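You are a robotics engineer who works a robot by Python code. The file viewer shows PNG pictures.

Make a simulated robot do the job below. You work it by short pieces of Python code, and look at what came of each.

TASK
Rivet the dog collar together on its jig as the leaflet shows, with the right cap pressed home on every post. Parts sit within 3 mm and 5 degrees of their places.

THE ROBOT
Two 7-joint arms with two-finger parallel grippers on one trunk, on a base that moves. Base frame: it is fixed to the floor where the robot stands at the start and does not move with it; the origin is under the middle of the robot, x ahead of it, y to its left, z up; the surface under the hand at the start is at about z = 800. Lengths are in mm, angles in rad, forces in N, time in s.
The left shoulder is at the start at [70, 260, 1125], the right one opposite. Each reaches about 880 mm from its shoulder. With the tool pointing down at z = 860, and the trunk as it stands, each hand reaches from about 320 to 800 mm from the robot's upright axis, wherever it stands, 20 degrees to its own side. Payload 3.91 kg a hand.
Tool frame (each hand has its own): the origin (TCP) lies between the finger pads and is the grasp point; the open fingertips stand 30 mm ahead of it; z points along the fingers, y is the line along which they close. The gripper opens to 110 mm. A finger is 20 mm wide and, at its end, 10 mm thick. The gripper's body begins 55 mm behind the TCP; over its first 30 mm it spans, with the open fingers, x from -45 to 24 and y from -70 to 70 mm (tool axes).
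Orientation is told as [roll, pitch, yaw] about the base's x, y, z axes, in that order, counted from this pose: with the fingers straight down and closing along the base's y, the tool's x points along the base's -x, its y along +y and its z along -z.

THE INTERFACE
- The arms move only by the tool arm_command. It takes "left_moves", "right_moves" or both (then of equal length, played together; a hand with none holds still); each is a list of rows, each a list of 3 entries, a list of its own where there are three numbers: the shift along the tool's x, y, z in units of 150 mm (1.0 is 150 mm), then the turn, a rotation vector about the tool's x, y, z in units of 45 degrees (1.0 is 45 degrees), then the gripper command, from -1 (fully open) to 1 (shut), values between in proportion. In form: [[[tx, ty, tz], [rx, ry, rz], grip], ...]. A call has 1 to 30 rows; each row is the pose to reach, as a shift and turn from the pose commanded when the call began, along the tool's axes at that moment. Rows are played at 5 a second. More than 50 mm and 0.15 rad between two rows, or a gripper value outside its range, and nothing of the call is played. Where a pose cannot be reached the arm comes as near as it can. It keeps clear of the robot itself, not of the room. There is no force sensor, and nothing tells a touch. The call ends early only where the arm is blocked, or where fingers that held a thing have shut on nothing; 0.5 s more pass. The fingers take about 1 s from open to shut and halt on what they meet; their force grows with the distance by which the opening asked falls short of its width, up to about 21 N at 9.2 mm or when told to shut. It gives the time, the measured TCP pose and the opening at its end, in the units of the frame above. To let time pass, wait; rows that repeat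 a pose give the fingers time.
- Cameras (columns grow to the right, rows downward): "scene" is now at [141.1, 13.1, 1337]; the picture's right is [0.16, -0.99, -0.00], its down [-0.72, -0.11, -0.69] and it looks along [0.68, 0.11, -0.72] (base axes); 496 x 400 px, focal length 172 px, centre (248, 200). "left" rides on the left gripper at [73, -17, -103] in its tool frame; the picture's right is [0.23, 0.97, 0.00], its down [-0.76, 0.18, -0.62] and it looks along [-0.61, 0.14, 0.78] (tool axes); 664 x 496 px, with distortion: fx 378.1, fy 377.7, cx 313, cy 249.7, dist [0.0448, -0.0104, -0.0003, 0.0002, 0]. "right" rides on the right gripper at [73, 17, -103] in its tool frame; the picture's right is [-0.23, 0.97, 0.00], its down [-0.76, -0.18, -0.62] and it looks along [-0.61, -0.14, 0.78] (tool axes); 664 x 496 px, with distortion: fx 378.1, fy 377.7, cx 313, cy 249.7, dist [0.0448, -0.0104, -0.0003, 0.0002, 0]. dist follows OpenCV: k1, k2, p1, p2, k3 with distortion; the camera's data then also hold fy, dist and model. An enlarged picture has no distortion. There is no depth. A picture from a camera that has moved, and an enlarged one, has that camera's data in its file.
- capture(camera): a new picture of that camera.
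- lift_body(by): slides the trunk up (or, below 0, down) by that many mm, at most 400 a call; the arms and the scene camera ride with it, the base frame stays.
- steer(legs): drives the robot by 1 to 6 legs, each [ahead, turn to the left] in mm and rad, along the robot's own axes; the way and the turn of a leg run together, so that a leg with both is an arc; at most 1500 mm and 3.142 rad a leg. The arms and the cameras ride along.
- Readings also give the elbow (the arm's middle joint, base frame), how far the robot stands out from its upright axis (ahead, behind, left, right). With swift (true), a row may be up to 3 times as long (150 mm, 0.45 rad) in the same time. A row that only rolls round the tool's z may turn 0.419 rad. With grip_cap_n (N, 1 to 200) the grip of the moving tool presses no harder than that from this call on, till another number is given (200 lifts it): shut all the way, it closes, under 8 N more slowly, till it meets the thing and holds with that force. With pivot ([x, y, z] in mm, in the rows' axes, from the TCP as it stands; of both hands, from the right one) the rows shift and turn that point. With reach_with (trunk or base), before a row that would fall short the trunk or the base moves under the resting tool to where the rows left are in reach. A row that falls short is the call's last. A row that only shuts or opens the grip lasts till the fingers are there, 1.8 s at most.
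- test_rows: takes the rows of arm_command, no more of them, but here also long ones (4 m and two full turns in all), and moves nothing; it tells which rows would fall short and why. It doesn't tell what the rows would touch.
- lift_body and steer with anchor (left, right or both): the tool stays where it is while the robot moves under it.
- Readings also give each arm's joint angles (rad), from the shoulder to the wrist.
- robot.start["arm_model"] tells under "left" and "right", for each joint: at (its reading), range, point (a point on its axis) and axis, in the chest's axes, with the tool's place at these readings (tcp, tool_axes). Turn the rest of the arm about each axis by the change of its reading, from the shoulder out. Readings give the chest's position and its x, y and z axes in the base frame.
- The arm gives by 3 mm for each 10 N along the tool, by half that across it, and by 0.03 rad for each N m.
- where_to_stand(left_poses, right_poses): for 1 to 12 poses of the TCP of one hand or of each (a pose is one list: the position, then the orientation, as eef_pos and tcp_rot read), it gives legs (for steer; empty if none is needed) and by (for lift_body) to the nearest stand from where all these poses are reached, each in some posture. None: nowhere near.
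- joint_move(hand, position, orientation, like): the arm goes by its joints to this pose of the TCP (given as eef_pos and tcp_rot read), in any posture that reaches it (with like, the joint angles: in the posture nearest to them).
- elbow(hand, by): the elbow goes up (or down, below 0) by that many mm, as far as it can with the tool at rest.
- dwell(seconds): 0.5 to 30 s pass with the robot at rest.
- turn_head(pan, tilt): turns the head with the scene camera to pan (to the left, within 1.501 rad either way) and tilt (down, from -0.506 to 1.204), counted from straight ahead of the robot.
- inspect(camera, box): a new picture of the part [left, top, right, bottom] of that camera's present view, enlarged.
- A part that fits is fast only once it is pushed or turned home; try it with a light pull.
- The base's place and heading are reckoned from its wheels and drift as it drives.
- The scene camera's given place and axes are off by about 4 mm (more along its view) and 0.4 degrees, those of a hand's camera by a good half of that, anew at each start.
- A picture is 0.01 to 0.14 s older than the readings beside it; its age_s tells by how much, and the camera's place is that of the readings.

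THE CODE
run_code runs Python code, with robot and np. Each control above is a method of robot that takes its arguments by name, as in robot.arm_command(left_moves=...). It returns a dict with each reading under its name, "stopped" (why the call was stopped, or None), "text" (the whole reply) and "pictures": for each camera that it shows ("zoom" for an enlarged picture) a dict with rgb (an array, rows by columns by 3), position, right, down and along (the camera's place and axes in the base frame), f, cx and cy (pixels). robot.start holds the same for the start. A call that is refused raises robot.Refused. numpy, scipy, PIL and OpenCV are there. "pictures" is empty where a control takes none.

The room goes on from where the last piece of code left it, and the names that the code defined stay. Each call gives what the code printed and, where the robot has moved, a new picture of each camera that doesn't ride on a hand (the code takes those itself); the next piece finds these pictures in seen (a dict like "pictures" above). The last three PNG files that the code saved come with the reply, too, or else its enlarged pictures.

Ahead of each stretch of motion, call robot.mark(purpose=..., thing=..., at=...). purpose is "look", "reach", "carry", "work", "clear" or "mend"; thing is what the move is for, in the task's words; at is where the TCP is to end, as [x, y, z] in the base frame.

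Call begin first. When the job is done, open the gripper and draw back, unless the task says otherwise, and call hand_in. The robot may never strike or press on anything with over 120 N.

Request:
begin()

```text
The code runs in /workdir/runs/start0.
time: 0.0
left_eef_pos: [479.3, 392.7, 1126.2]
left_tcp_rot: [-0.001, 0.0, -0.001]
left_gripper_width: 110.0
left_joint angles: [2.615, 0.712, -2.349, 1.759, -1.466, 0.705, 2.353]
left_elbow: [241.9, 490.0, 1373.0]
right_eef_pos: [522.8, -77.2, 1153.4]
right_tcp_rot: [-0.001, 0.0, 0.003]
right_gripper_width: 110.0
right_joint angles: [2.674, -0.063, -2.546, 1.578, -0.469, 1.086, -2.998]
right_elbow: [262.9, -219.9, 1451.5]
trunk travel left (down, up): [-635.0, 305.0]
robot x, y, heading: [-0.5, 1.0, 0.0]
stands out: [569.0, 284.0, 575.0, 323.0]
chest position: [8.7, -0.6, 1126.9]
chest axes: [[1.0, 0.0, -0.008], [0.0, 1.0, -0.0002], [0.008, 0.0002, 1.0]]
head pan, tilt: [0.159, 0.803]
at 0 s; pictures: scene
```

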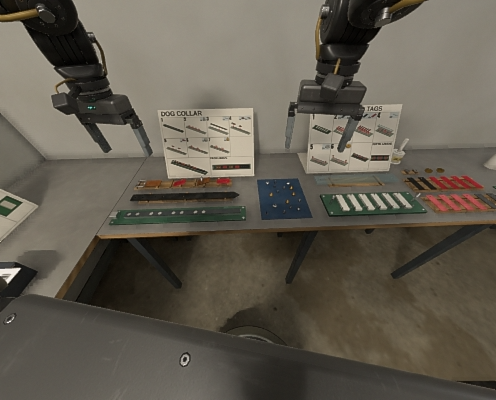

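```python
from PIL import Image
import json
print(robot.start.keys())
print({k:v for k,v in robot.start['pictures']['scene'].items() if k!='rgb'})
r=robot.inspect(camera='scene',box=[155,103,260,183])
print(r['text']); z=r['pictures']['zoom']; print(z['rgb'].shape, {k:v for k,v in z.items() if k!='rgb'})
Image.fromarray(z['rgb']).save('leaf.png')
r=robot.inspect(camera='scene',box=[100,160,260,240])
Image.fromarray(r['pictures']['zoom']['rgb']).save('parts.png')
r=robot.inspect(camera='scene',box=[245,165,325,230])
Image.fromarray(r['pictures']['zoom']['rgb']).save('caps.png')
```

```text
dict_keys(['stopped', 'text', 'time', 'left_eef_pos', 'left_tcp_rot', 'left_gripper_width', 'left_joint angles', 'left_elbow', 'right_eef_pos', 'right_tcp_rot', 'right_gripper_width', 'right_joint angles', 'right_elbow', 'trunk travel left (down, up)', 'robot x, y, heading', 'stands out', 'chest position', 'chest axes', 'head pan, tilt', 'pictures', 'arm_model'])
{'position': array([ 141.1,   13.1, 1337. ]), 'right': array([ 0.1588, -0.9873, -0.0011]), 'down': array([-0.7154, -0.1143, -0.6893]), 'along': array([ 0.6804,  0.1102, -0.7245]), 'f': 172.1, 'cx': 248.0, 'cy': 200.0, 'age_s': 0.033}
4.72 times; it has an f, cx and cy of its own
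(400, 496, 3) {'position': array([ 141.1,   13.1, 1337. ]), 'right': array([ 0.1588, -0.9873, -0.0011]), 'down': array([-0.7154, -0.1143, -0.6893]), 'along': array([ 0.6804,  0.1102, -0.7245]), 'f': 812.8, 'cx': 439.3, 'cy': 469.3, 'age_s': 0.033}
at 0 s; pictures: leaf.png, parts.png, caps.png
```

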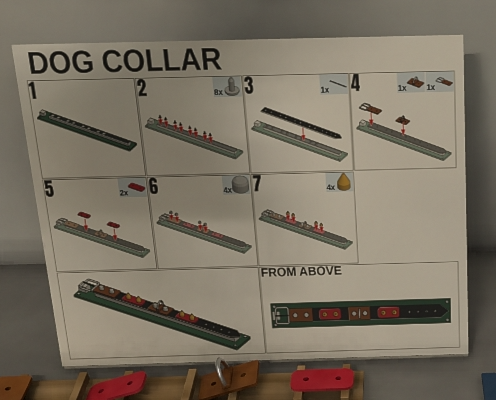

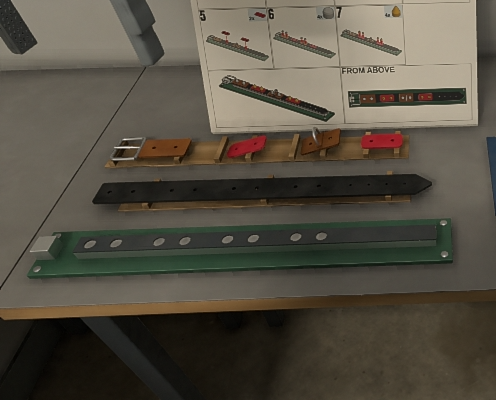

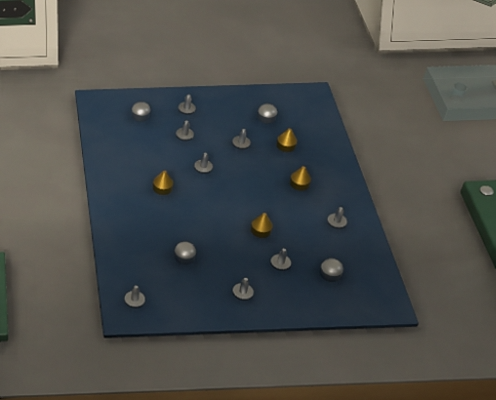

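```python
def zoom(cam,box,name=None,scale=1):
    r=robot.inspect(camera=cam,box=list(box)); z=r['pictures']['zoom']
    if name:
        im=Image.fromarray(z['rgb'])
        if scale!=1: im=im.resize((int(im.width*scale),int(im.height*scale)),Image.LANCZOS)
        im.save(name)
    return z
def sheet(cam,boxes,name,cols=2,scale=1):
    zs=[zoom(cam,b) for b in boxes]
    h,w=zs[0]['rgb'].shape[:2]
    rows=(len(zs)+cols-1)//cols
    S=np.zeros((rows*h,cols*w,3),np.uint8)
    for i,z in enumerate(zs):
        a=z['rgb']; S[(i//cols)*h:(i//cols)*h+a.shape[0],(i%cols)*w:(i%cols)*w+a.shape[1]]=a
    im=Image.fromarray(S)
    if scale!=1: im=im.resize((int(im.width*scale),int(im.height*scale)),Image.LANCZOS)
    im.save(name); return zs
sheet('scene',[[160,116,186,140],[183,116,209,140],[206,116,232,140],[228,116,254,140]],'a.png',scale=1.3)
sheet('scene',[[162,138,188,161],[184,138,210,161],[207,138,233,161],[166,157,210,180]],'b.png',scale=1.3)
zoom('scene',[208,152,256,182],'c.png',2.5)
```

```text
at 0 s; pictures: a.png, b.png, c.png
```

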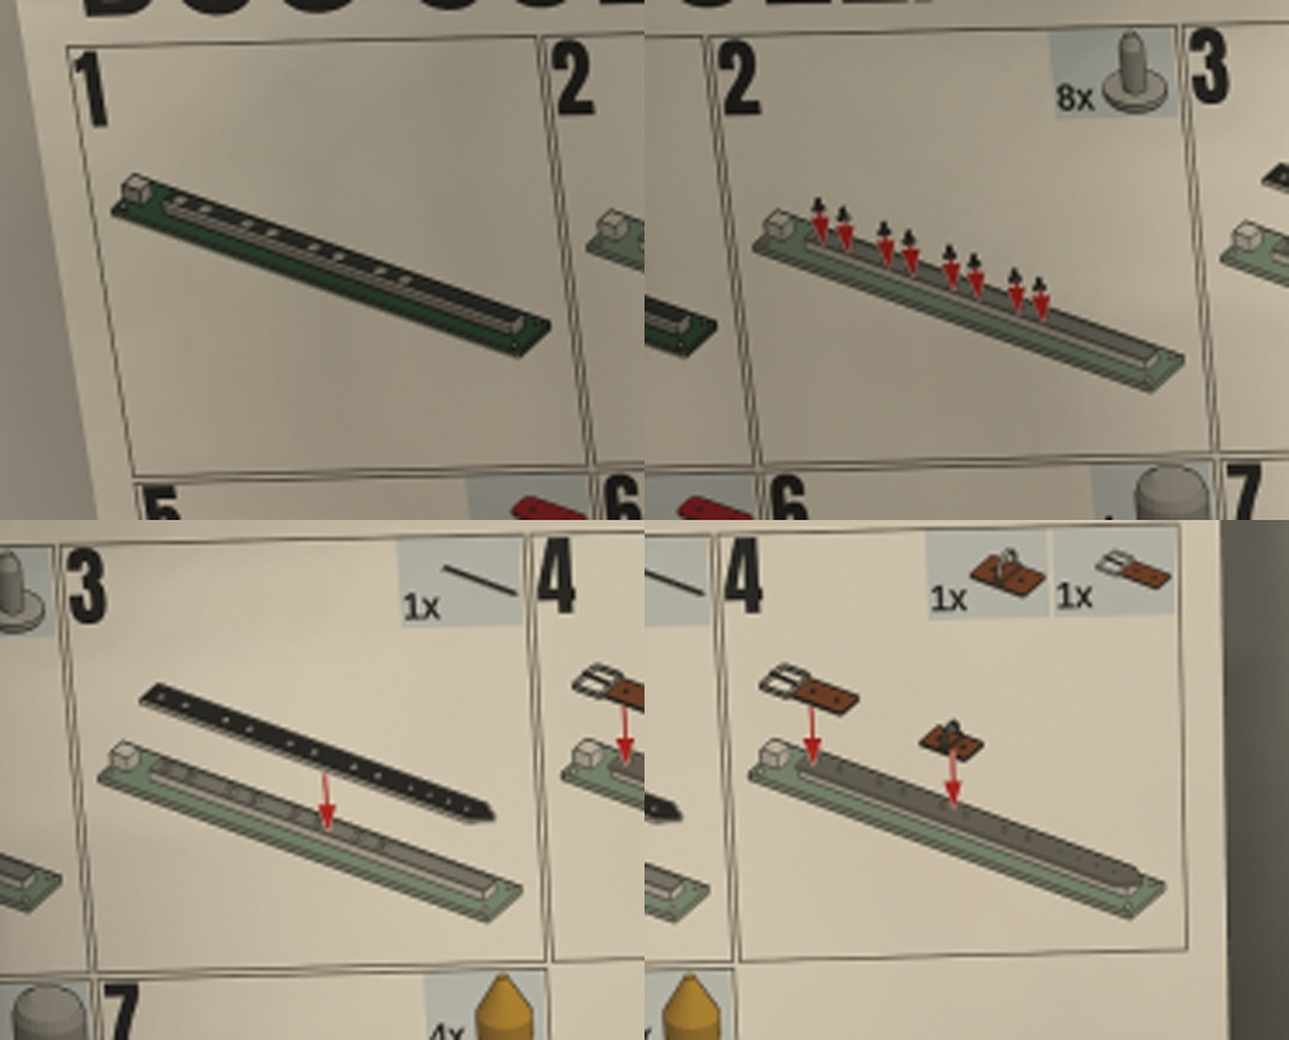

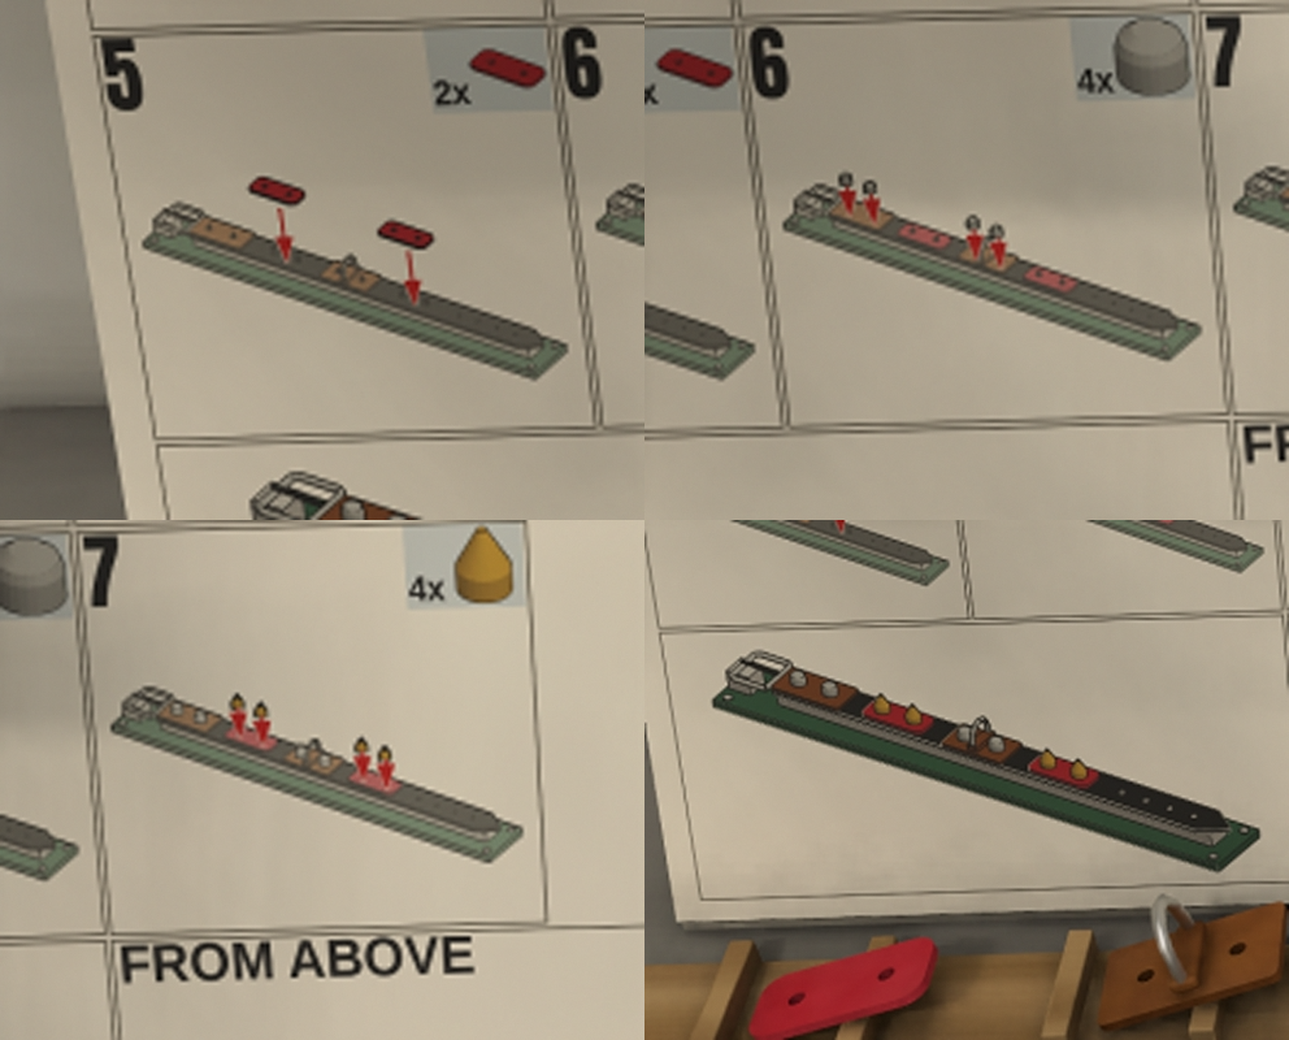

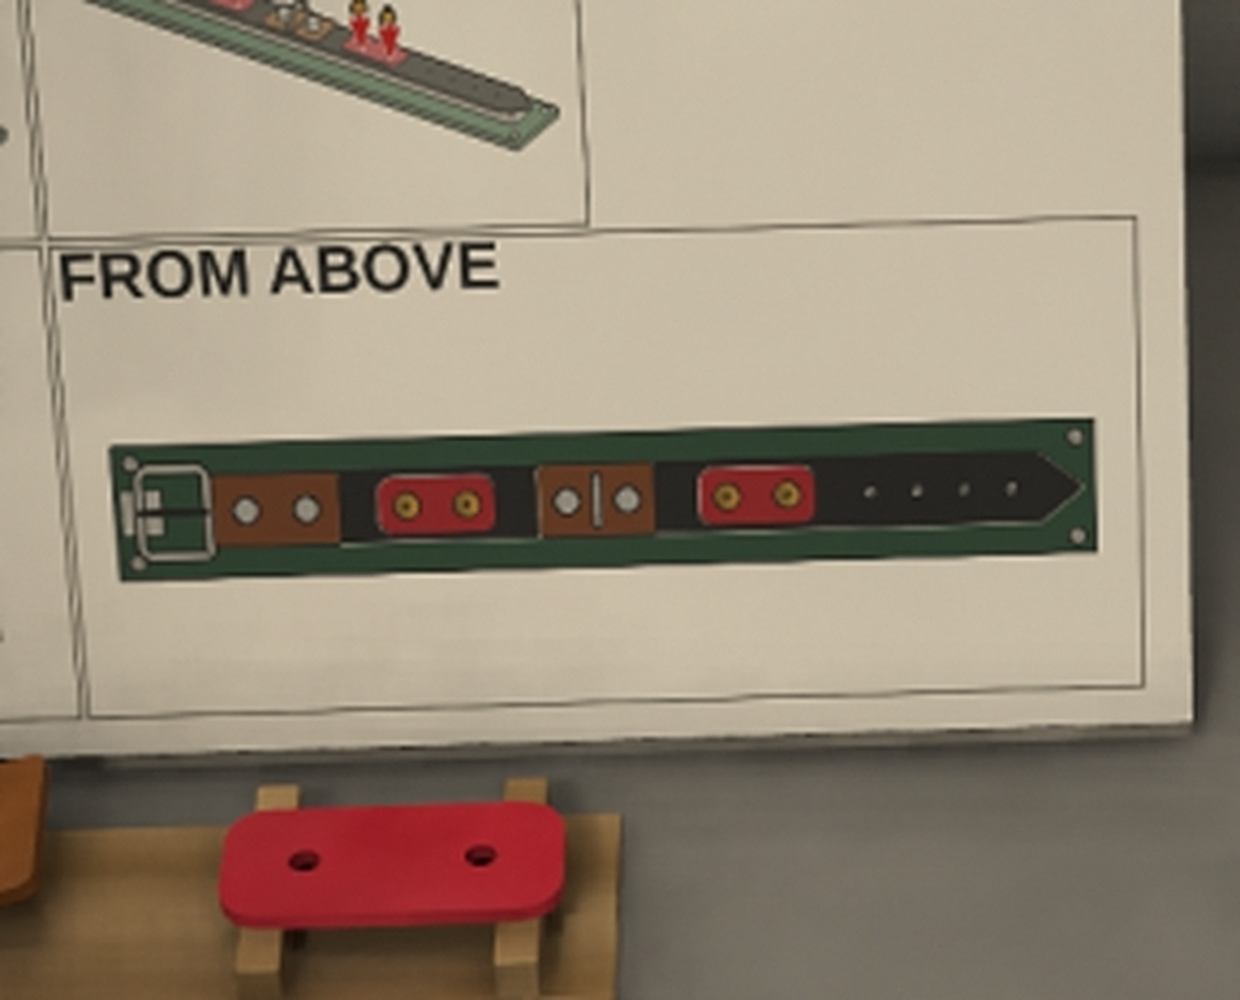

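```python
ZJ=sheet('scene',[[105,175,160,230],[150,175,205,230],[195,172,250,227],[255,172,315,225]],'a.png',scale=1.6)
L0=robot.capture(camera='left')['pictures']['left']; R0=robot.capture(camera='right')['pictures']['right']
print({k:v for k,v in L0.items() if k!='rgb'}); print({k:v for k,v in R0.items() if k!='rgb'})
Image.fromarray(L0['rgb']).save('b.png'); Image.fromarray(R0['rgb']).save('c.png')
print(robot.start['arm_model'])
```

```text
{'position': array([ 405.6,  372.6, 1229.3]), 'right': array([-2.266e-01,  9.740e-01, -4.000e-04]), 'down': array([0.7622, 0.1776, 0.6226]), 'along': array([ 0.6065,  0.1408, -0.7825]), 'f': 378.1, 'cx': 313.0, 'cy': 249.7, 'fy': 377.7, 'dist': array([ 0.0448, -0.0104, -0.0003,  0.0002,  0.    ]), 'model': 'radial', 'age_s': 0.018}
{'position': array([ 450.1,  -60.1, 1256.9]), 'right': array([ 2.271e-01,  9.739e-01, -4.000e-04]), 'down': array([ 0.7624, -0.1775,  0.6223]), 'along': array([ 0.606 , -0.1415, -0.7828]), 'f': 378.1, 'cx': 313.0, 'cy': 249.7, 'fy': 377.7, 'dist': array([ 0.0448, -0.0104, -0.0003,  0.0002,  0.    ]), 'model': 'radial', 'age_s': 0.024}
{'left': {'at': [2.61485, 0.71157, -2.34921, 1.75912, -1.46538, 0.70476, 2.35183], 'range': [[-1.15192, 2.96706], [-0.40143, 2.56563], [-2.56563, 2.56563], [0.03491, 2.51327], [-1.46608, 1.46608], [-2.00713, 2.00713], [-3.00197, 3.00197]], 'point': [[61.0, 187.6, -0.9], [61.0, 260.0, -0.9], [103.6, 334.1, 73.8], [229.1, 490.3, 249.8], [420.7, 355.8, 254.2], [457.0, 391.4, 195.8], [457.8, 391.5, 140.8]], 'axis': [[0.0, -1.0, -0.0002], [-0.8685, -0.0001, 0.4958], [-0.3755, -0.6529, -0.6578], [0.391, 0.5319, -0.7511], [-0.5262, -0.5404, -0.6566], [-0.7098, 0.7043, -0.0108], [-0.0158, -0.0006, 0.9999]], 'slides': [False, False, False, False, False, False, False], 'tcp': [460.0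, 391.6, 5.8], 'tool_axes': [[-0.9999, 0.0003, -0.0158], [0.0003, 1.0, 0.0006], [0.0158, 0.0006, -0.9999]]}, 'right': {'at': [2.67315, -0.06318, -2.54609, 1.5769, -0.46932, 1.08542, -2.999], 'range': [[-1.15192, 2.96706], [-0.40143, 2.56563], [-2.56563, 2.56563], [0.03491, 2.51327], [-1.46608, 1.46608], [-2.00713, 2.00713], [-3.00197, 3.00197]], 'point': [[61.0, -188.0, -0.9], [61.0, -260.3, -0.9], [111.3, -253.2, 100.5], [251.3, -219.1, 325.0], [433.0, -87.3, 258.6], [501.4, -77.5, 223.5], [502.3, -77.6, 168.5]], 'axis': [[0.0, -1.0, -0.0002], [0.8958, 0.0001, -0.4444], [0.4435, 0.063, 0.8941], [-0.5257, 0.8262, 0.2026], [0.4479, 0.0664, 0.8916], [-0.1418, 0.9899, -0.0025], [0.0156, -0.0003, -0.9999]], 'slides': [False, False, False, False, False, False, False], 'tcp': [504.4, -77.6, 33.6], 'tool_axes': [[-0.9999, 0.0003, -0.0156], [0.0003, 1.0, -0.0003], [0.0156, -0.0003, -0.9999]]}}
at 0 s; pictures: a.png, b.png, c.png
```

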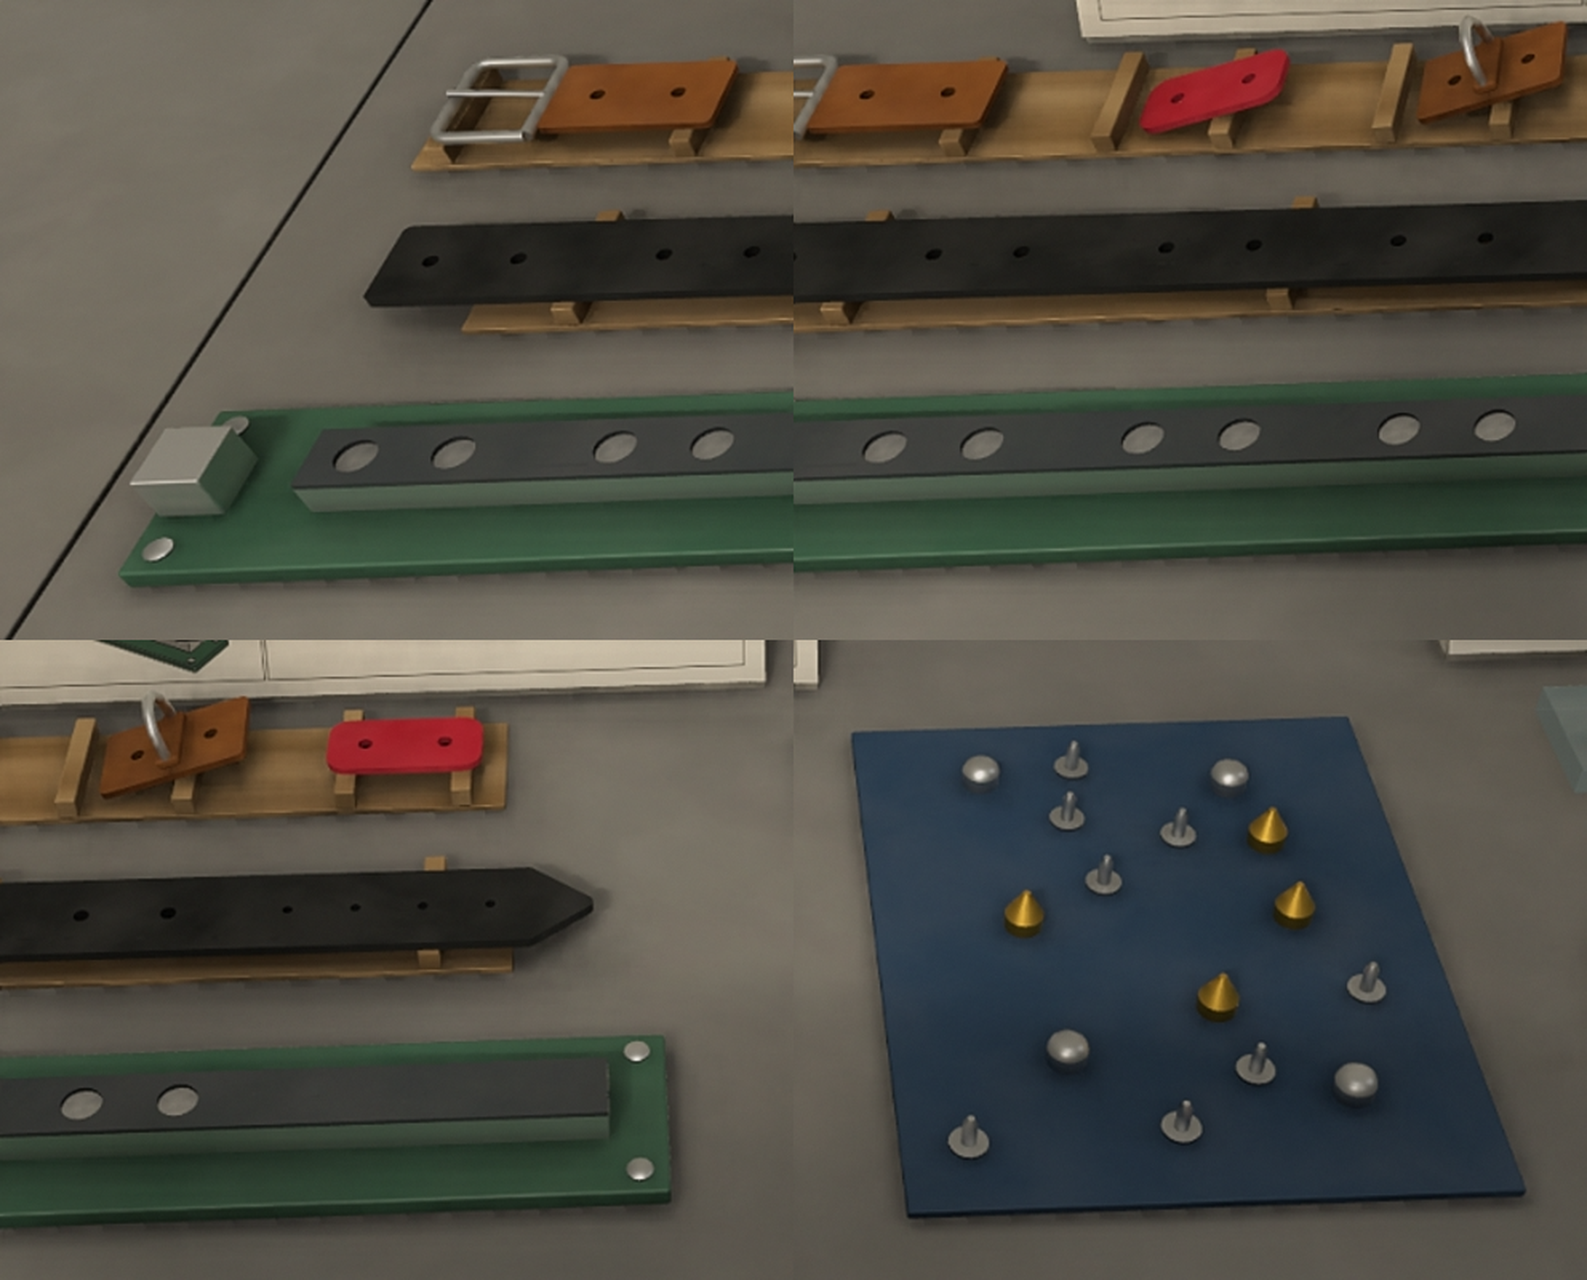

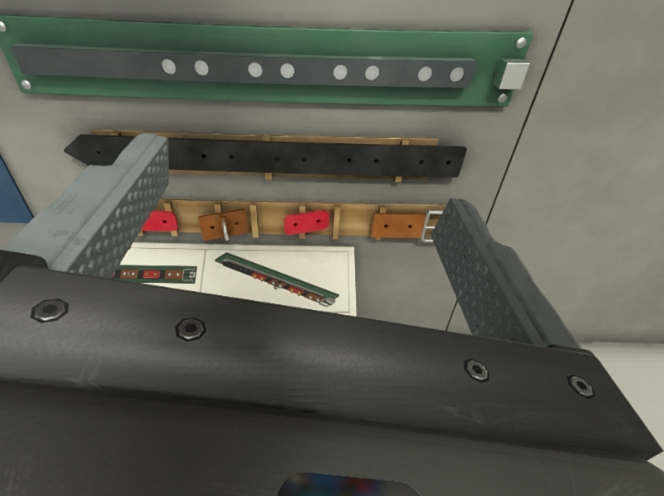

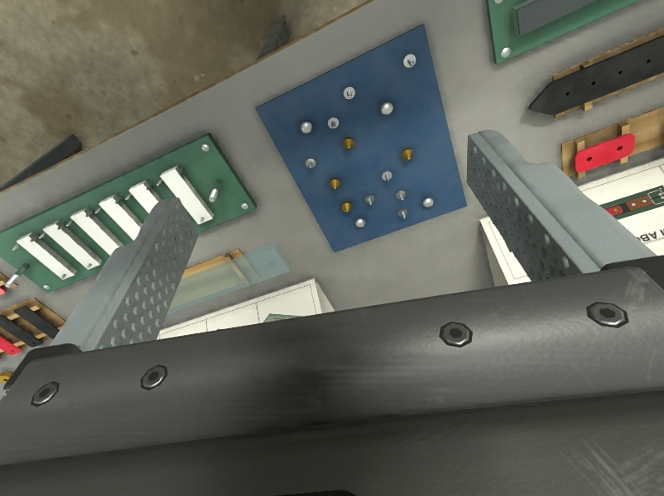

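```python
import cv2, pickle
from scipy.spatial.transform import Rotation as Rot
from scipy.optimize import least_squares
np.set_printoptions(precision=2,suppress=True,linewidth=160)
def camR(p):
    M=np.array([p['right'],p['down'],p['along']]).T
    U,_,Vt=np.linalg.svd(M); return U@Vt
def ray(p,u,v):
    if 'dist' in p:
        K=np.array([[p['f'],0,p['cx']],[0,p['fy'],p['cy']],[0,0,1]])
        x,y=cv2.undistortPoints(np.array([[[u,v]]],float),K,np.array(p['dist']))[0,0]
    else: x=(u-p['cx'])/p['f']; y=(v-p['cy'])/p.get('fy',p['f'])
    d=camR(p)@np.array([x,y,1.]); return np.array(p['position'],float),d/np.linalg.norm(d)
def onz(p,u,v,z):
    o,d=ray(p,u,v); return o+d*(z-o[2])/d[2]
def proj(p,X):
    X=np.atleast_2d(np.array(X,float)); c=(X-p['position'])@camR(p)
    x=c[:,0]/c[:,2]; y=c[:,1]/c[:,2]
    if 'dist' in p:
        k1,k2,p1,p2,k3=p['dist']; r2=x*x+y*y; s=1+k1*r2+k2*r2*r2+k3*r2**3
        x,y=x*s+2*p1*x*y+p2*(r2+2*x*x), y*s+p1*(r2+2*y*y)+2*p2*x*y
    return np.stack([x*p['f']+p['cx'],y*p.get('fy',p['f'])+p['cy']],1)
def tri(obs):
    A=np.zeros((3,3));b=np.zeros(3);rs=[ray(*o) for o in obs]
    for o,d in rs:
        M=np.eye(3)-np.outer(d,d);A+=M;b+=M@o
    X=np.linalg.solve(A,b)
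    return X,[round(float(np.linalg.norm(np.cross(X-o,d))),2) for o,d in rs]
ZL=sheet('left',[[400,15,550,127],[230,15,380,127],[110,10,260,122],[0,5,150,117]],'a.png')
ZL2=sheet('left',[[340,135,490,247],[220,135,370,247],[130,135,280,247],[40,105,190,217]],'b.png')
ZR=sheet('right',[[290,40,440,152],[290,130,450,250],[480,0,630,112],[514,80,664,192]],'c.png')
print({k:v for k,v in ZL[0].items() if k!='rgb'})
```

```text
{'position': array([ 405.6,  372.6, 1229.3]), 'right': array([-0.23,  0.97, -0.  ]), 'down': array([0.76, 0.18, 0.62]), 'along': array([ 0.61,  0.14, -0.78]), 'f': 1705.0, 'cx': -384.9, 'cy': 1040.8, 'age_s': 0.018}
at 0 s; pictures: a.png, b.png, c.png
```

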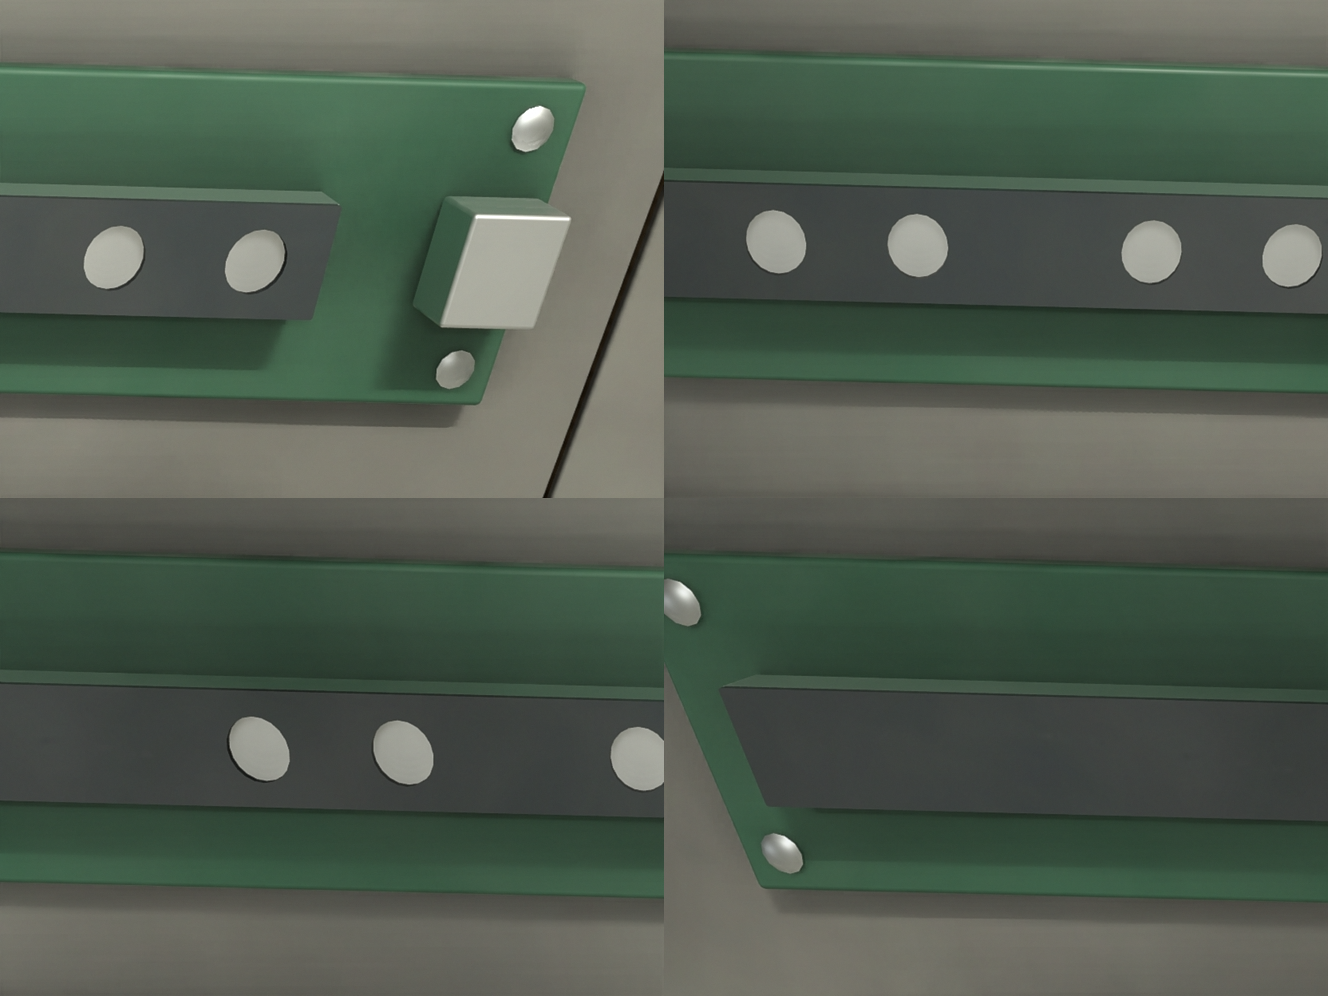

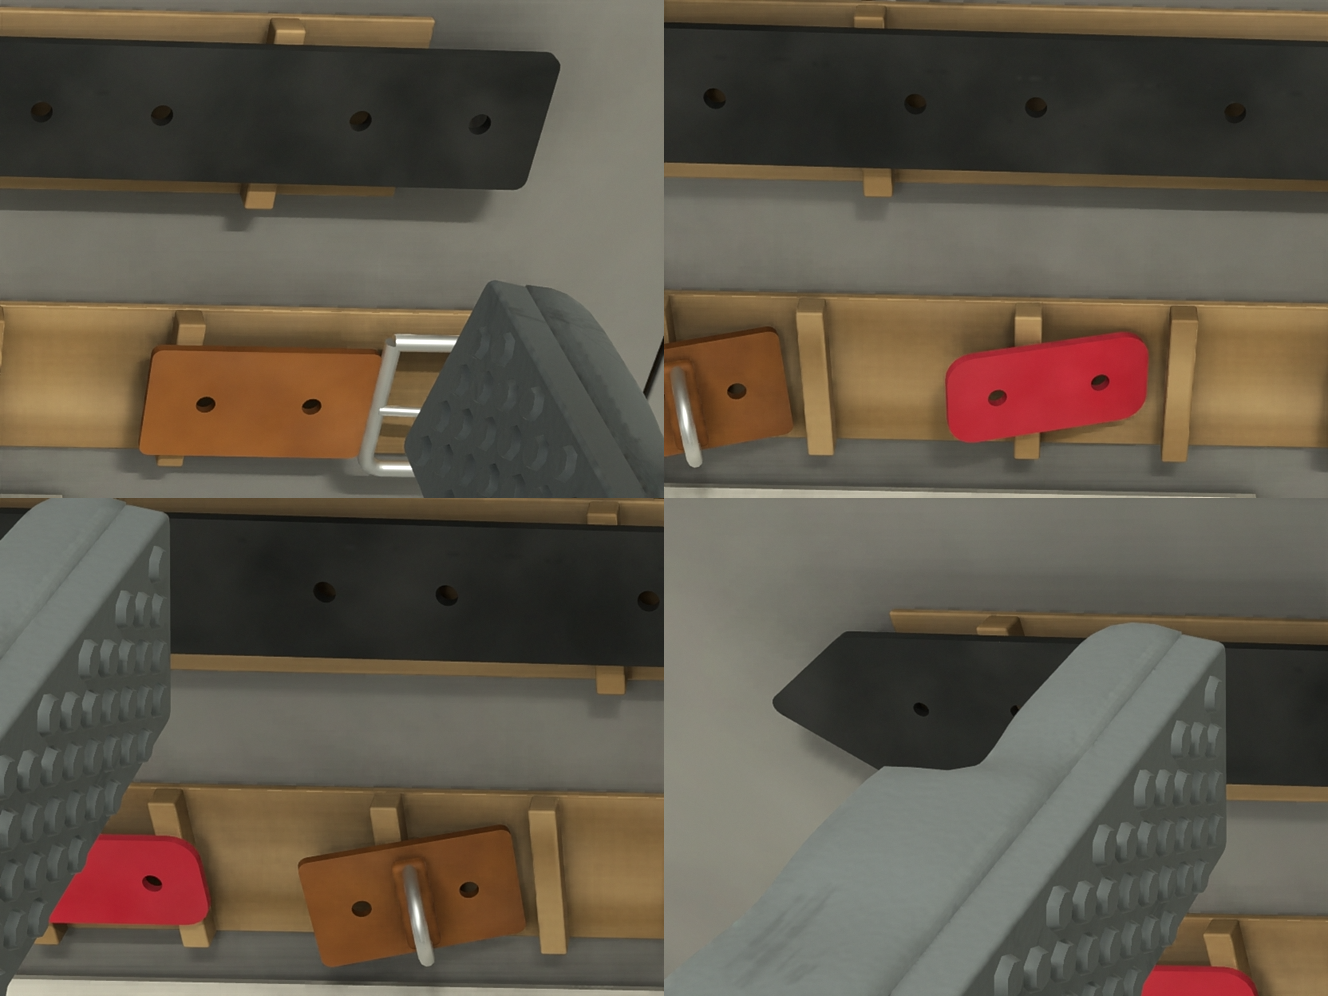

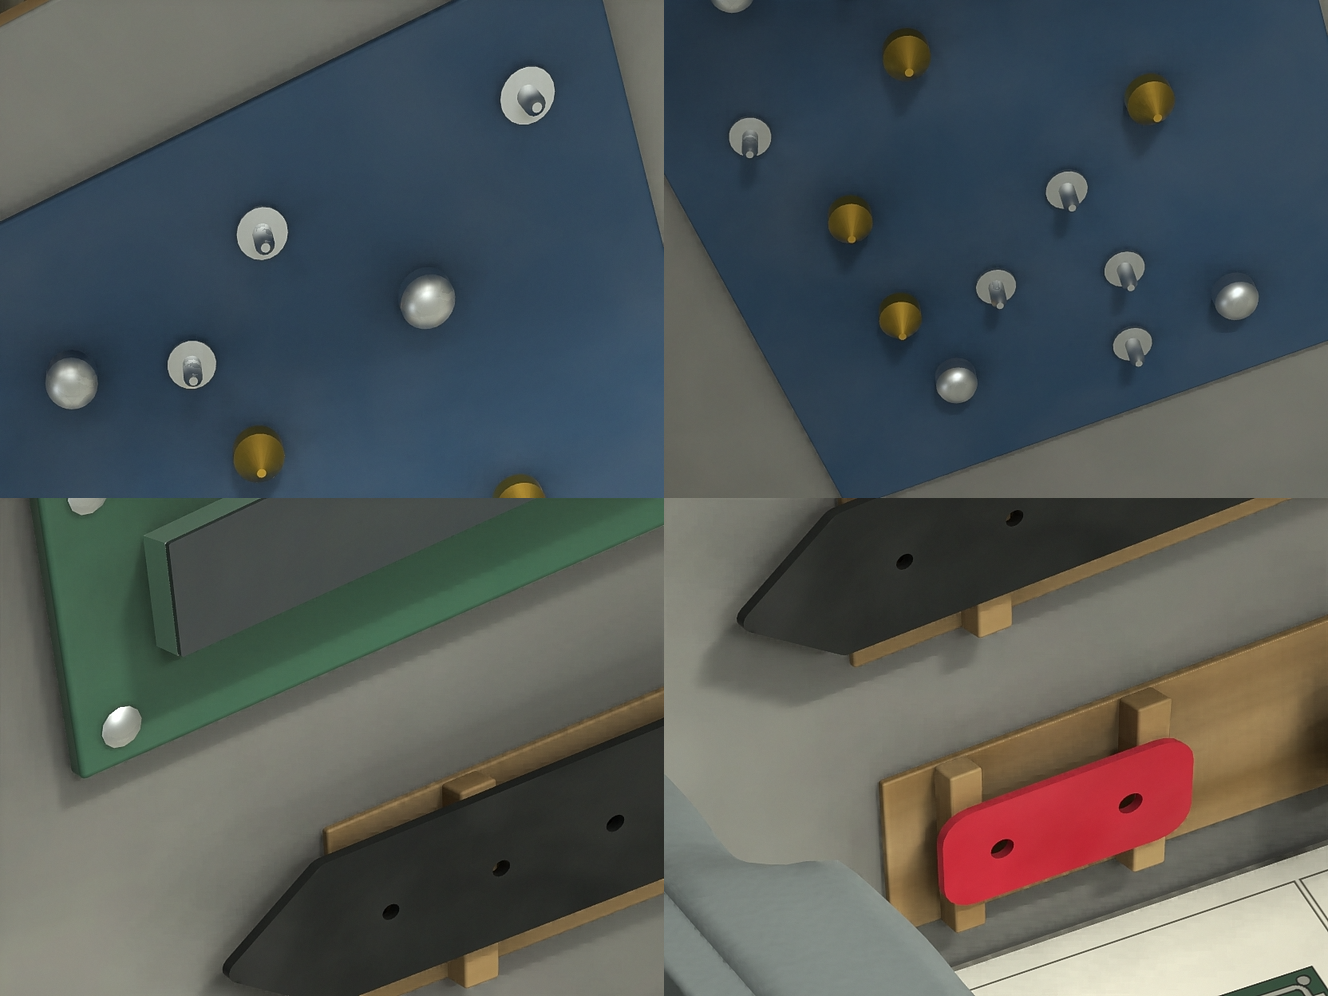

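```python
def S(zs,x,y,scale=1,cols=2):
    h,w=zs[0]['rgb'].shape[:2]; x/=scale;y/=scale
    c=int(x//w); r=int(y//h); return (zs[r*cols+c],x-c*w,y-r*h)
print(ZL[0]['rgb'].shape,ZJ[0]['rgb'].shape)
J=lambda x,y:S(ZJ,x,y,1.6)
pts={
'pk1':[J(355,456),S(ZL,256,261)],
'pk2':[J(453,452),S(ZL,114,258)],
'pk3':[J(615,447),S(ZL,1292,256)],
'pk4':[J(712,443),S(ZL,1151,252)],
'pk5':[J(1142,437),S(ZL,917,245)],
'pk6':[J(1239,434),S(ZL,776,242)],
'pk7':[J(1399,429),S(ZL,403,752)],
'pk8':[J(1495,425),S(ZL,258,749)],
'scrFL':[J(157,548),S(ZL,533,129)],
'scrFR':[J(640,1168),S(ZL,680,602)],
'scrBR':[J(637,1050),S(ZL,782,853),S(ZR,122,726)],
'barFR':[J(609,1111),S(ZL,720,689),S(ZR,168,543)],
'barBR':[J(608,1056),S(ZL,768,806),S(ZR,181,656)],
'barFL':[J(294,487),S(ZL,341,206)],
'blkFL':[J(132,483),S(ZL,571,217)],
'h1':[J(430,261),S(ZL2,480,124)],
'h2':[J(518,258),S(ZL2,360,120)],
'h3':[J(663,254),S(ZL2,162,115)],
'h4':[J(751,252),S(ZL2,41,112)],
'h5':[J(1166,247),S(ZL2,1036,107)],
'h6':[J(1254,245),S(ZL2,915,104)],
'h7':[J(1398,241),S(ZL2,714,98)],
'h8':[J(1485,238),S(ZL2,324,592)],
'a4':[J(490,904),S(ZL2,921,709),S(ZR,391,911)],
'bk1':[J(597,94),S(ZL2,312,406)],
'bk2':[J(678,92),S(ZL2,206,404)],
'r1a':[J(1177,98),S(ZL2,1100,381)],
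'r1b':[J(1248,78),S(ZL2,997,397)],
'rga':[J(1455,80),S(ZL2,469,889)],
'rgb':[J(1528,58),S(ZL2,362,908)],
'r2a':[J(365,744),S(ZL2,152,882),S(ZR,1131,802)],
'r2b':[J(445,742),S(ZR,1002,848)],
'pA_top':[J(970,1117),S(ZR,537,107)],
'pA_base':[J(969,1141),S(ZR,528,96)],
'pB_top':[J(1187,1102),S(ZR,265,248)],
'pB_base':[J(1181,1126),S(ZR,262,234)],
'pC_top':[J(1262,1044),S(ZR,193,381)],
'pC_base':[J(1255,1068),S(ZR,192,365)],
'sp1_top':[J(1223,974),S(ZR,261,473)],
'sp2_top':[J(1026,891),S(ZR,1157,118)],
}
for k,o in pts.items():
    X,e=tri(o); print(k,X,e)
```

```text
(498, 664, 3) (400, 496, 3)
pk1 [474.25 531.32 824.25] [4.16, 4.16]
pk2 [480.99 500.64 823.77] [4.11, 4.11]
pk3 [491.97 449.73 822.45] [4.05, 4.05]
pk4 [498.41 418.62 822.5 ] [4.03, 4.03]
pk5 [508.99 367.12 822.44] [3.98, 3.98]
pk6 [515.75 336.15 821.69] [3.92, 3.92]
pk7 [526.4  284.34 821.28] [3.82, 3.82]
pk8 [532.9  252.99 821.61] [3.68, 3.68]
scrFL [437.15 581.86 813.57] [4.11, 4.11]
scrFR [538.37  97.45 809.31] [3.55, 3.55]
scrBR [583.89 110.85 816.34] [6.44, 3.11, 4.02]
barFR [545.5  112.95 828.81] [6.5, 3.29, 4.09]
barBR [568.55 117.7  828.98] [6.55, 3.32, 4.01]
barFL [460.   544.32 823.25] [4.52, 4.52]
blkFL [449.69 590.73 829.67] [4.47, 4.47]
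h1 [566.14 569.18 816.22] [4.38, 4.38]
h2 [572.39 537.99 816.21] [4.33, 4.33]
h3 [583.4  487.17 815.1 ] [4.11, 4.11]
h4 [590.05 456.07 814.42] [3.89, 3.89]
h5 [600.57 404.29 814.43] [3.93, 3.93]
h6 [607.2  372.93 813.86] [3.77, 3.77]
h7 [617.33 320.85 814.17] [3.56, 3.56]
h8 [623.65 289.47 814.39] [3.51, 3.51]
a4 [639.59 175.33 823.19] [6.45, 3.06, 4.0]
bk1 [665.2  563.49 811.44] [4.43, 4.43]
bk2 [672.28 532.61 810.58] [4.23, 4.23]
r1a [687.77 443.25 806.17] [3.94, 3.94]
r1b [694.44 413.1  815.12] [3.76, 3.76]
rga [716.14 336.1  806.19] [3.52, 3.52]
rgb [724.03 306.21 815.05] [3.53, 3.53]
r2a [720.41 245.47 822.6 ] [6.88, 3.35, 4.09]
r2b [711.96 203.9  840.66] [2.71, 2.71]
pA_top [561.94  12.51 839.64] [2.84, 2.84]
pA_base [562.05  12.31 828.07] [3.27, 3.27]
pB_top [578.68 -53.5  839.42] [3.27, 3.27]
pB_base [579.   -53.42 827.27] [3.32, 3.32]
pC_top [606.29 -76.67 840.12] [3.37, 3.37]
pC_base [606.72 -76.54 827.95] [3.42, 3.42]
sp1_top [632.67 -63.97 843.34] [3.2, 3.2]
sp2_top [661.11   2.07 844.4 ] [2.82, 2.82]
at 0 s; pictures: none, as the robot has not moved
```

```python
def which(p):
    for n,q in (('s',ZJ[0]),('l',ZL[0]),('r',ZR[0])):
        if np.allclose(p['position'],q['position'],atol=1): return n
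def corr(p,d):
    q=dict(p); R=camR(p); R2=R@Rot.from_rotvec(d[3:6]).as_matrix()
    q['position']=np.array(p['position'])+R@d[:3]; q['right'],q['down'],q['along']=R2.T; return q
names=list(pts); X0=np.array([tri(pts[k])[0] for k in names])
def res(v):
    D={'s':v[0:6],'l':v[6:12],'r':v[12:18]}; X=v[18:].reshape(-1,3); out=[]
    for i,k in enumerate(names):
        for p,u,w in pts[k]:
            out+=list((proj(corr(p,D[which(p)]),X[i])[0]-[u,w])/1.0)
    out+=list(v[0:3]/4)+list(v[3:6]/0.007)+list(v[6:9]/2.2)+list(v[9:12]/0.004)+list(v[12:15]/2.2)+list(v[15:18]/0.004)
    for g in (['pk%d'%i for i in range(1,9)],['h%d'%i for i in range(1,9)]+['a4'],['scrFL','scrFR','scrBR'],['barFR','barBR','barFL'],['pA_top','pB_top','pC_top']):
        z=X[[names.index(k) for k in g],2]; out+=list((z-z.mean())/0.2)
    return np.array(out)
s=least_squares(res,np.r_[np.zeros(18),X0.ravel()],x_scale='jac')
print(s.cost, s.x[:18].reshape(3,6)*[1,1,1,57.3,57.3,57.3])
P0=dict(zip(names,s.x[18:].reshape(-1,3))); D0={'s':s.x[0:6],'l':s.x[6:12],'r':s.x[12:18]}
for k in names: print(k,P0[k])
sheet('scene',[[270,70,370,155],[50,75,160,165]],'a.png',scale=1.5)
```

```text
8.18359900323422 [[-3.64  2.3  -1.48 -0.04 -0.32  0.11]
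 [-0.65  0.28 -1.81  0.02 -0.08  0.04]
 [ 0.28  0.43  2.18 -0.04 -0.14 -0.13]]
pk1 [470.08 531.74 828.66]
pk2 [476.58 500.94 828.67]
pk3 [487.02 449.93 828.64]
pk4 [493.32 419.1  828.66]
pk5 [503.66 368.1  828.68]
pk6 [510.11 337.46 828.65]
pk7 [520.45 286.37 828.63]
pk8 [526.98 255.4  828.65]
scrFL [433.66 583.29 816.25]
scrFR [532.4  102.05 816.2 ]
scrBR [582.69 111.93 816.24]
barFR [544.36 114.11 828.41]
barBR [567.39 118.8  828.47]
barFL [455.69 544.59 828.38]
blkFL [446.01 592.21 832.52]
h1 [560.06 567.84 823.05]
h2 [566.11 536.87 823.07]
h3 [576.41 486.08 823.06]
h4 [582.67 455.14 823.05]
h5 [592.84 404.2  823.06]
h6 [599.11 373.27 823.04]
h7 [609.23 322.1  823.05]
h8 [615.52 291.26 823.05]
a4 [638.44 176.36 823.04]
bk1 [654.82 559.56 822.2 ]
bk2 [661.5  529.05 821.7 ]
r1a [676.62 441.58 817.3 ]
r1b [683.14 412.05 826.07]
rga [704.72 336.79 816.83]
rgb [712.52 307.56 825.28]
r2a [719.34 246.63 822.14]
r2b [726.14 215.99 821.61]
pA_top [568.38  16.28 824.18]
pA_base [568.64  16.34 812.11]
pB_top [585.63 -51.59 824.18]
pB_base [585.98 -51.5  811.58]
pC_top [614.45 -75.46 824.19]
pC_base [614.74 -75.3  811.98]
sp1_top [642.03 -62.44 826.98]
sp2_top [672.47   5.87 826.5 ]
at 0 s; pictures: a.png
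```

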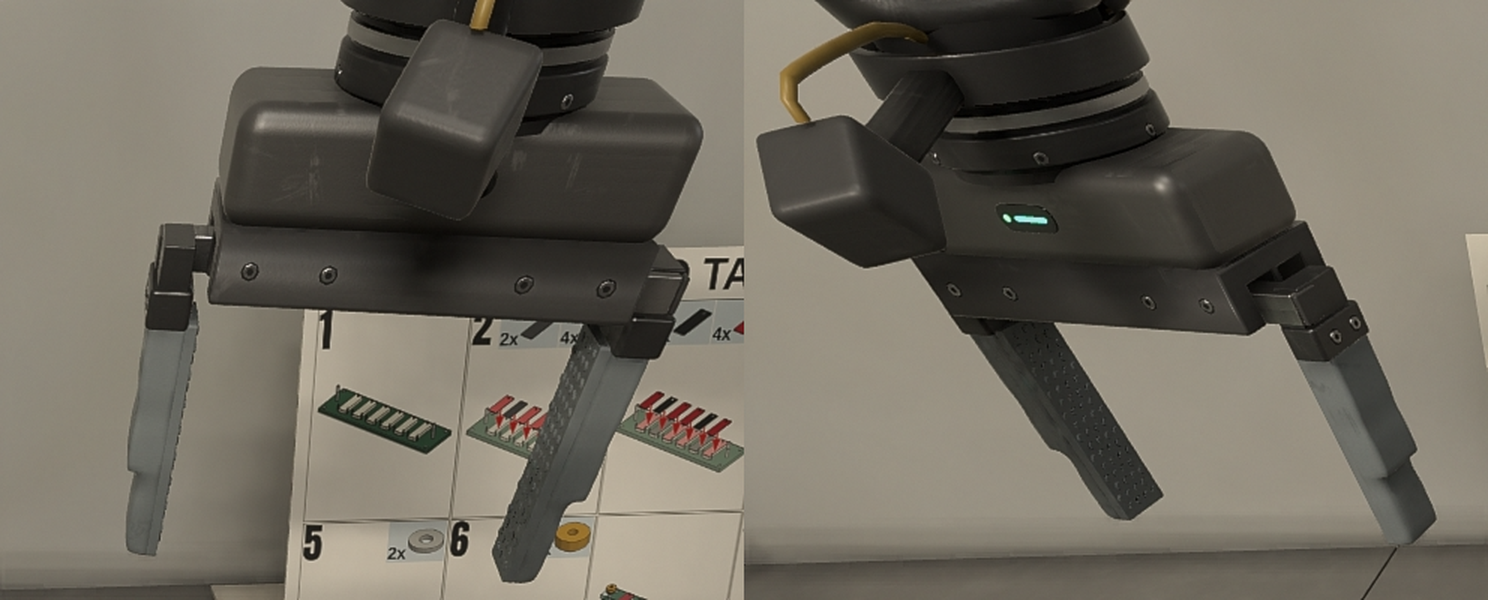

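```python
def cS(o,n): return (corr(o[0],D0[n]),o[1],o[2])
posts={'A':(528,96),'B':(262,234),'C':(192,365),'D':(750,137),'E':(1066,190),'F':(996,288),'G':(1124,270),'H':(1132,345)}
POST={k:onz(*cS(S(ZR,*v),'r'),812) for k,v in posts.items()}
spk={'s1':(261,473),'s2':(1157,118),'s3':(851,239),'s4':(902,335)}
SPK={k:onz(*cS(S(ZR,*v),'r'),826.8) for k,v in spk.items()}
dom={'d1':(428,301),'d2':(72,383),'d3':(957,385),'d4':(1237,301)}
DOM={k:onz(*cS(S(ZR,*v),'r'),817) for k,v in dom.items()}
for d in (POST,SPK,DOM):
    for k,v in d.items(): print(k,v)
ax=P0['pk1']-P0['pk8']; TH=np.arctan2(-ax[0],ax[1]); print('bench yaw',np.degrees(TH))
eA=np.array([np.cos(TH),np.sin(TH),0]); eB=np.array([-np.sin(TH),np.cos(TH),0])
def ab(X): return np.array([(X-P0['pk1'])@eA,(X-P0['pk1'])@eB,X[2]])
for k in names: print(k,ab(P0[k]))
# leaflet
zl=corr(zoom('scene',[155,103,260,183]),D0['s'])
bl=onz(zl,63,367,809); br=onz(zl,468,355,809); print('leaflet bottom',ab(bl),ab(br))
for (u,v),b in (((12,44),bl),((463,35),br)):
    o,d=ray(zl,u,v); t=((b-o)@eB)/(d@eB); print('top',ab(o+t*d))
def poses(yaws):
    out=[]
    for X in (POST['D'],SPK['s4'],DOM['d3'],P0['pk1'],P0['pk8']):
        out.append([X[0],X[1],845,0,0,yaws[0]])
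    for X in (P0['bk1'],P0['r2b'],P0['pk1'],P0['pk8']):
        out.append([X[0],X[1],845,0,0,yaws[1]])
    return out
for yaws in ((TH,TH+np.pi/2),(TH,TH-np.pi/2),(TH-np.pi/2,TH-np.pi/2),(TH+np.pi/2,TH+np.pi/2)):
    print(yaws,robot.where_to_stand(left_poses=[[float(a) for a in p] for p in poses(yaws)])['text'])
```

```text
A [568.69  16.42 812.  ]
B [585.85 -51.5  812.  ]
C [614.74 -75.28 812.  ]
D [ 658.26 -113.12  812.  ]
E [697.79 -21.35 812.  ]
F [728.   -47.38 812.  ]
G [730.59  -6.24 812.  ]
H [760.1   -6.13 812.  ]
s1 [642.1  -62.47 826.8 ]
s2 [672.27   5.74 826.8 ]
s3 [691.41 -88.9  826.8 ]
s4 [729.38 -79.62 826.8 ]
d1 [610.28 -12.95 817.  ]
d2 [ 610.46 -106.95  817.  ]
d3 [759.51 -65.44 817.  ]
d4 [747.23  27.73 817.  ]
bench yaw 11.635350558622056
pk1 [  0.     0.   828.66]
pk2 [  0.15 -31.48 828.67]
pk3 [  0.09 -83.55 828.64]
pk4 [   0.05 -115.01  828.66]
pk5 [  -0.12 -167.06  828.68]
pk6 [   0.02 -198.36  828.65]
pk7 [  -0.15 -250.48  828.63]
pk8 [  -0.   -282.15  828.65]
scrFL [-25.28  57.83 816.25]
scrFR [ -25.62 -433.44  816.2 ]
scrBR [  25.63 -433.9   816.24]
barFR [ -11.48 -424.03  828.41]
barBR [  12.02 -424.09  828.47]
barFL [-11.5   15.48 828.38]
blkFL [-11.38  64.08 832.52]
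h1 [ 95.41  17.2  823.05]
h2 [ 95.09 -14.35 823.07]
h3 [ 94.93 -66.17 823.06]
h4 [ 94.82 -97.74 823.05]
h5 [  94.51 -149.68  823.06]
h6 [  94.42 -181.24  823.04]
h7 [  94.01 -233.4   823.05]
h8 [  93.95 -264.87  823.05]
a4 [  93.23 -382.04  823.04]
bk1 [186.55 -10.02 822.2 ]
bk2 [186.94 -41.25 821.7 ]
r1a [ 184.11 -129.97  817.3 ]
r1b [ 184.54 -160.21  826.07]
rga [ 190.5  -238.27  816.83]
rgb [ 192.24 -268.47  825.28]
r2a [ 186.64 -329.53  822.14]
r2b [ 187.12 -360.91  821.61]
pA_top [  -7.68 -524.7   824.18]
pA_base [  -7.42 -524.69  812.11]
pB_top [  -4.48 -594.65  824.18]
pB_base [  -4.11 -594.63  811.58]
pC_top [  18.95 -623.84  824.19]
pC_base [  19.25 -623.74  811.98]
sp1_top [  48.58 -616.66  826.98]
sp2_top [  92.17 -555.89  826.5 ]
leaflet bottom [233.71 -77.13 809.  ] [ 232.77 -491.49  809.  ]
top [ 383.1   -77.13 1067.  ]
top [ 378.96 -491.49 1067.71]
(np.float64(0.20307517687171636), np.float64(1.7738715036666128)) legs: [[0.0, -0.244], [309.2, 0.0], [0.0, 0.244]]
by: 200.0
(np.float64(0.20307517687171636), np.float64(-1.3677211499231803)) legs: [[0.0, -0.244], [309.2, 0.0], [0.0, 0.244]]
by: 200.0
(np.float64(-1.3677211499231803), np.float64(-1.3677211499231803)) legs: [[0.0, -0.321], [237.2, 0.0], [0.0, 0.321]]
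by: 100.0
(np.float64(1.7738715036666128), np.float64(1.7738715036666128)) legs: [[0.0, -0.321], [237.2, 0.0], [0.0, 0.321]]
by: 100.0
at 0 s; pictures: scene, 034_zoom.png
```

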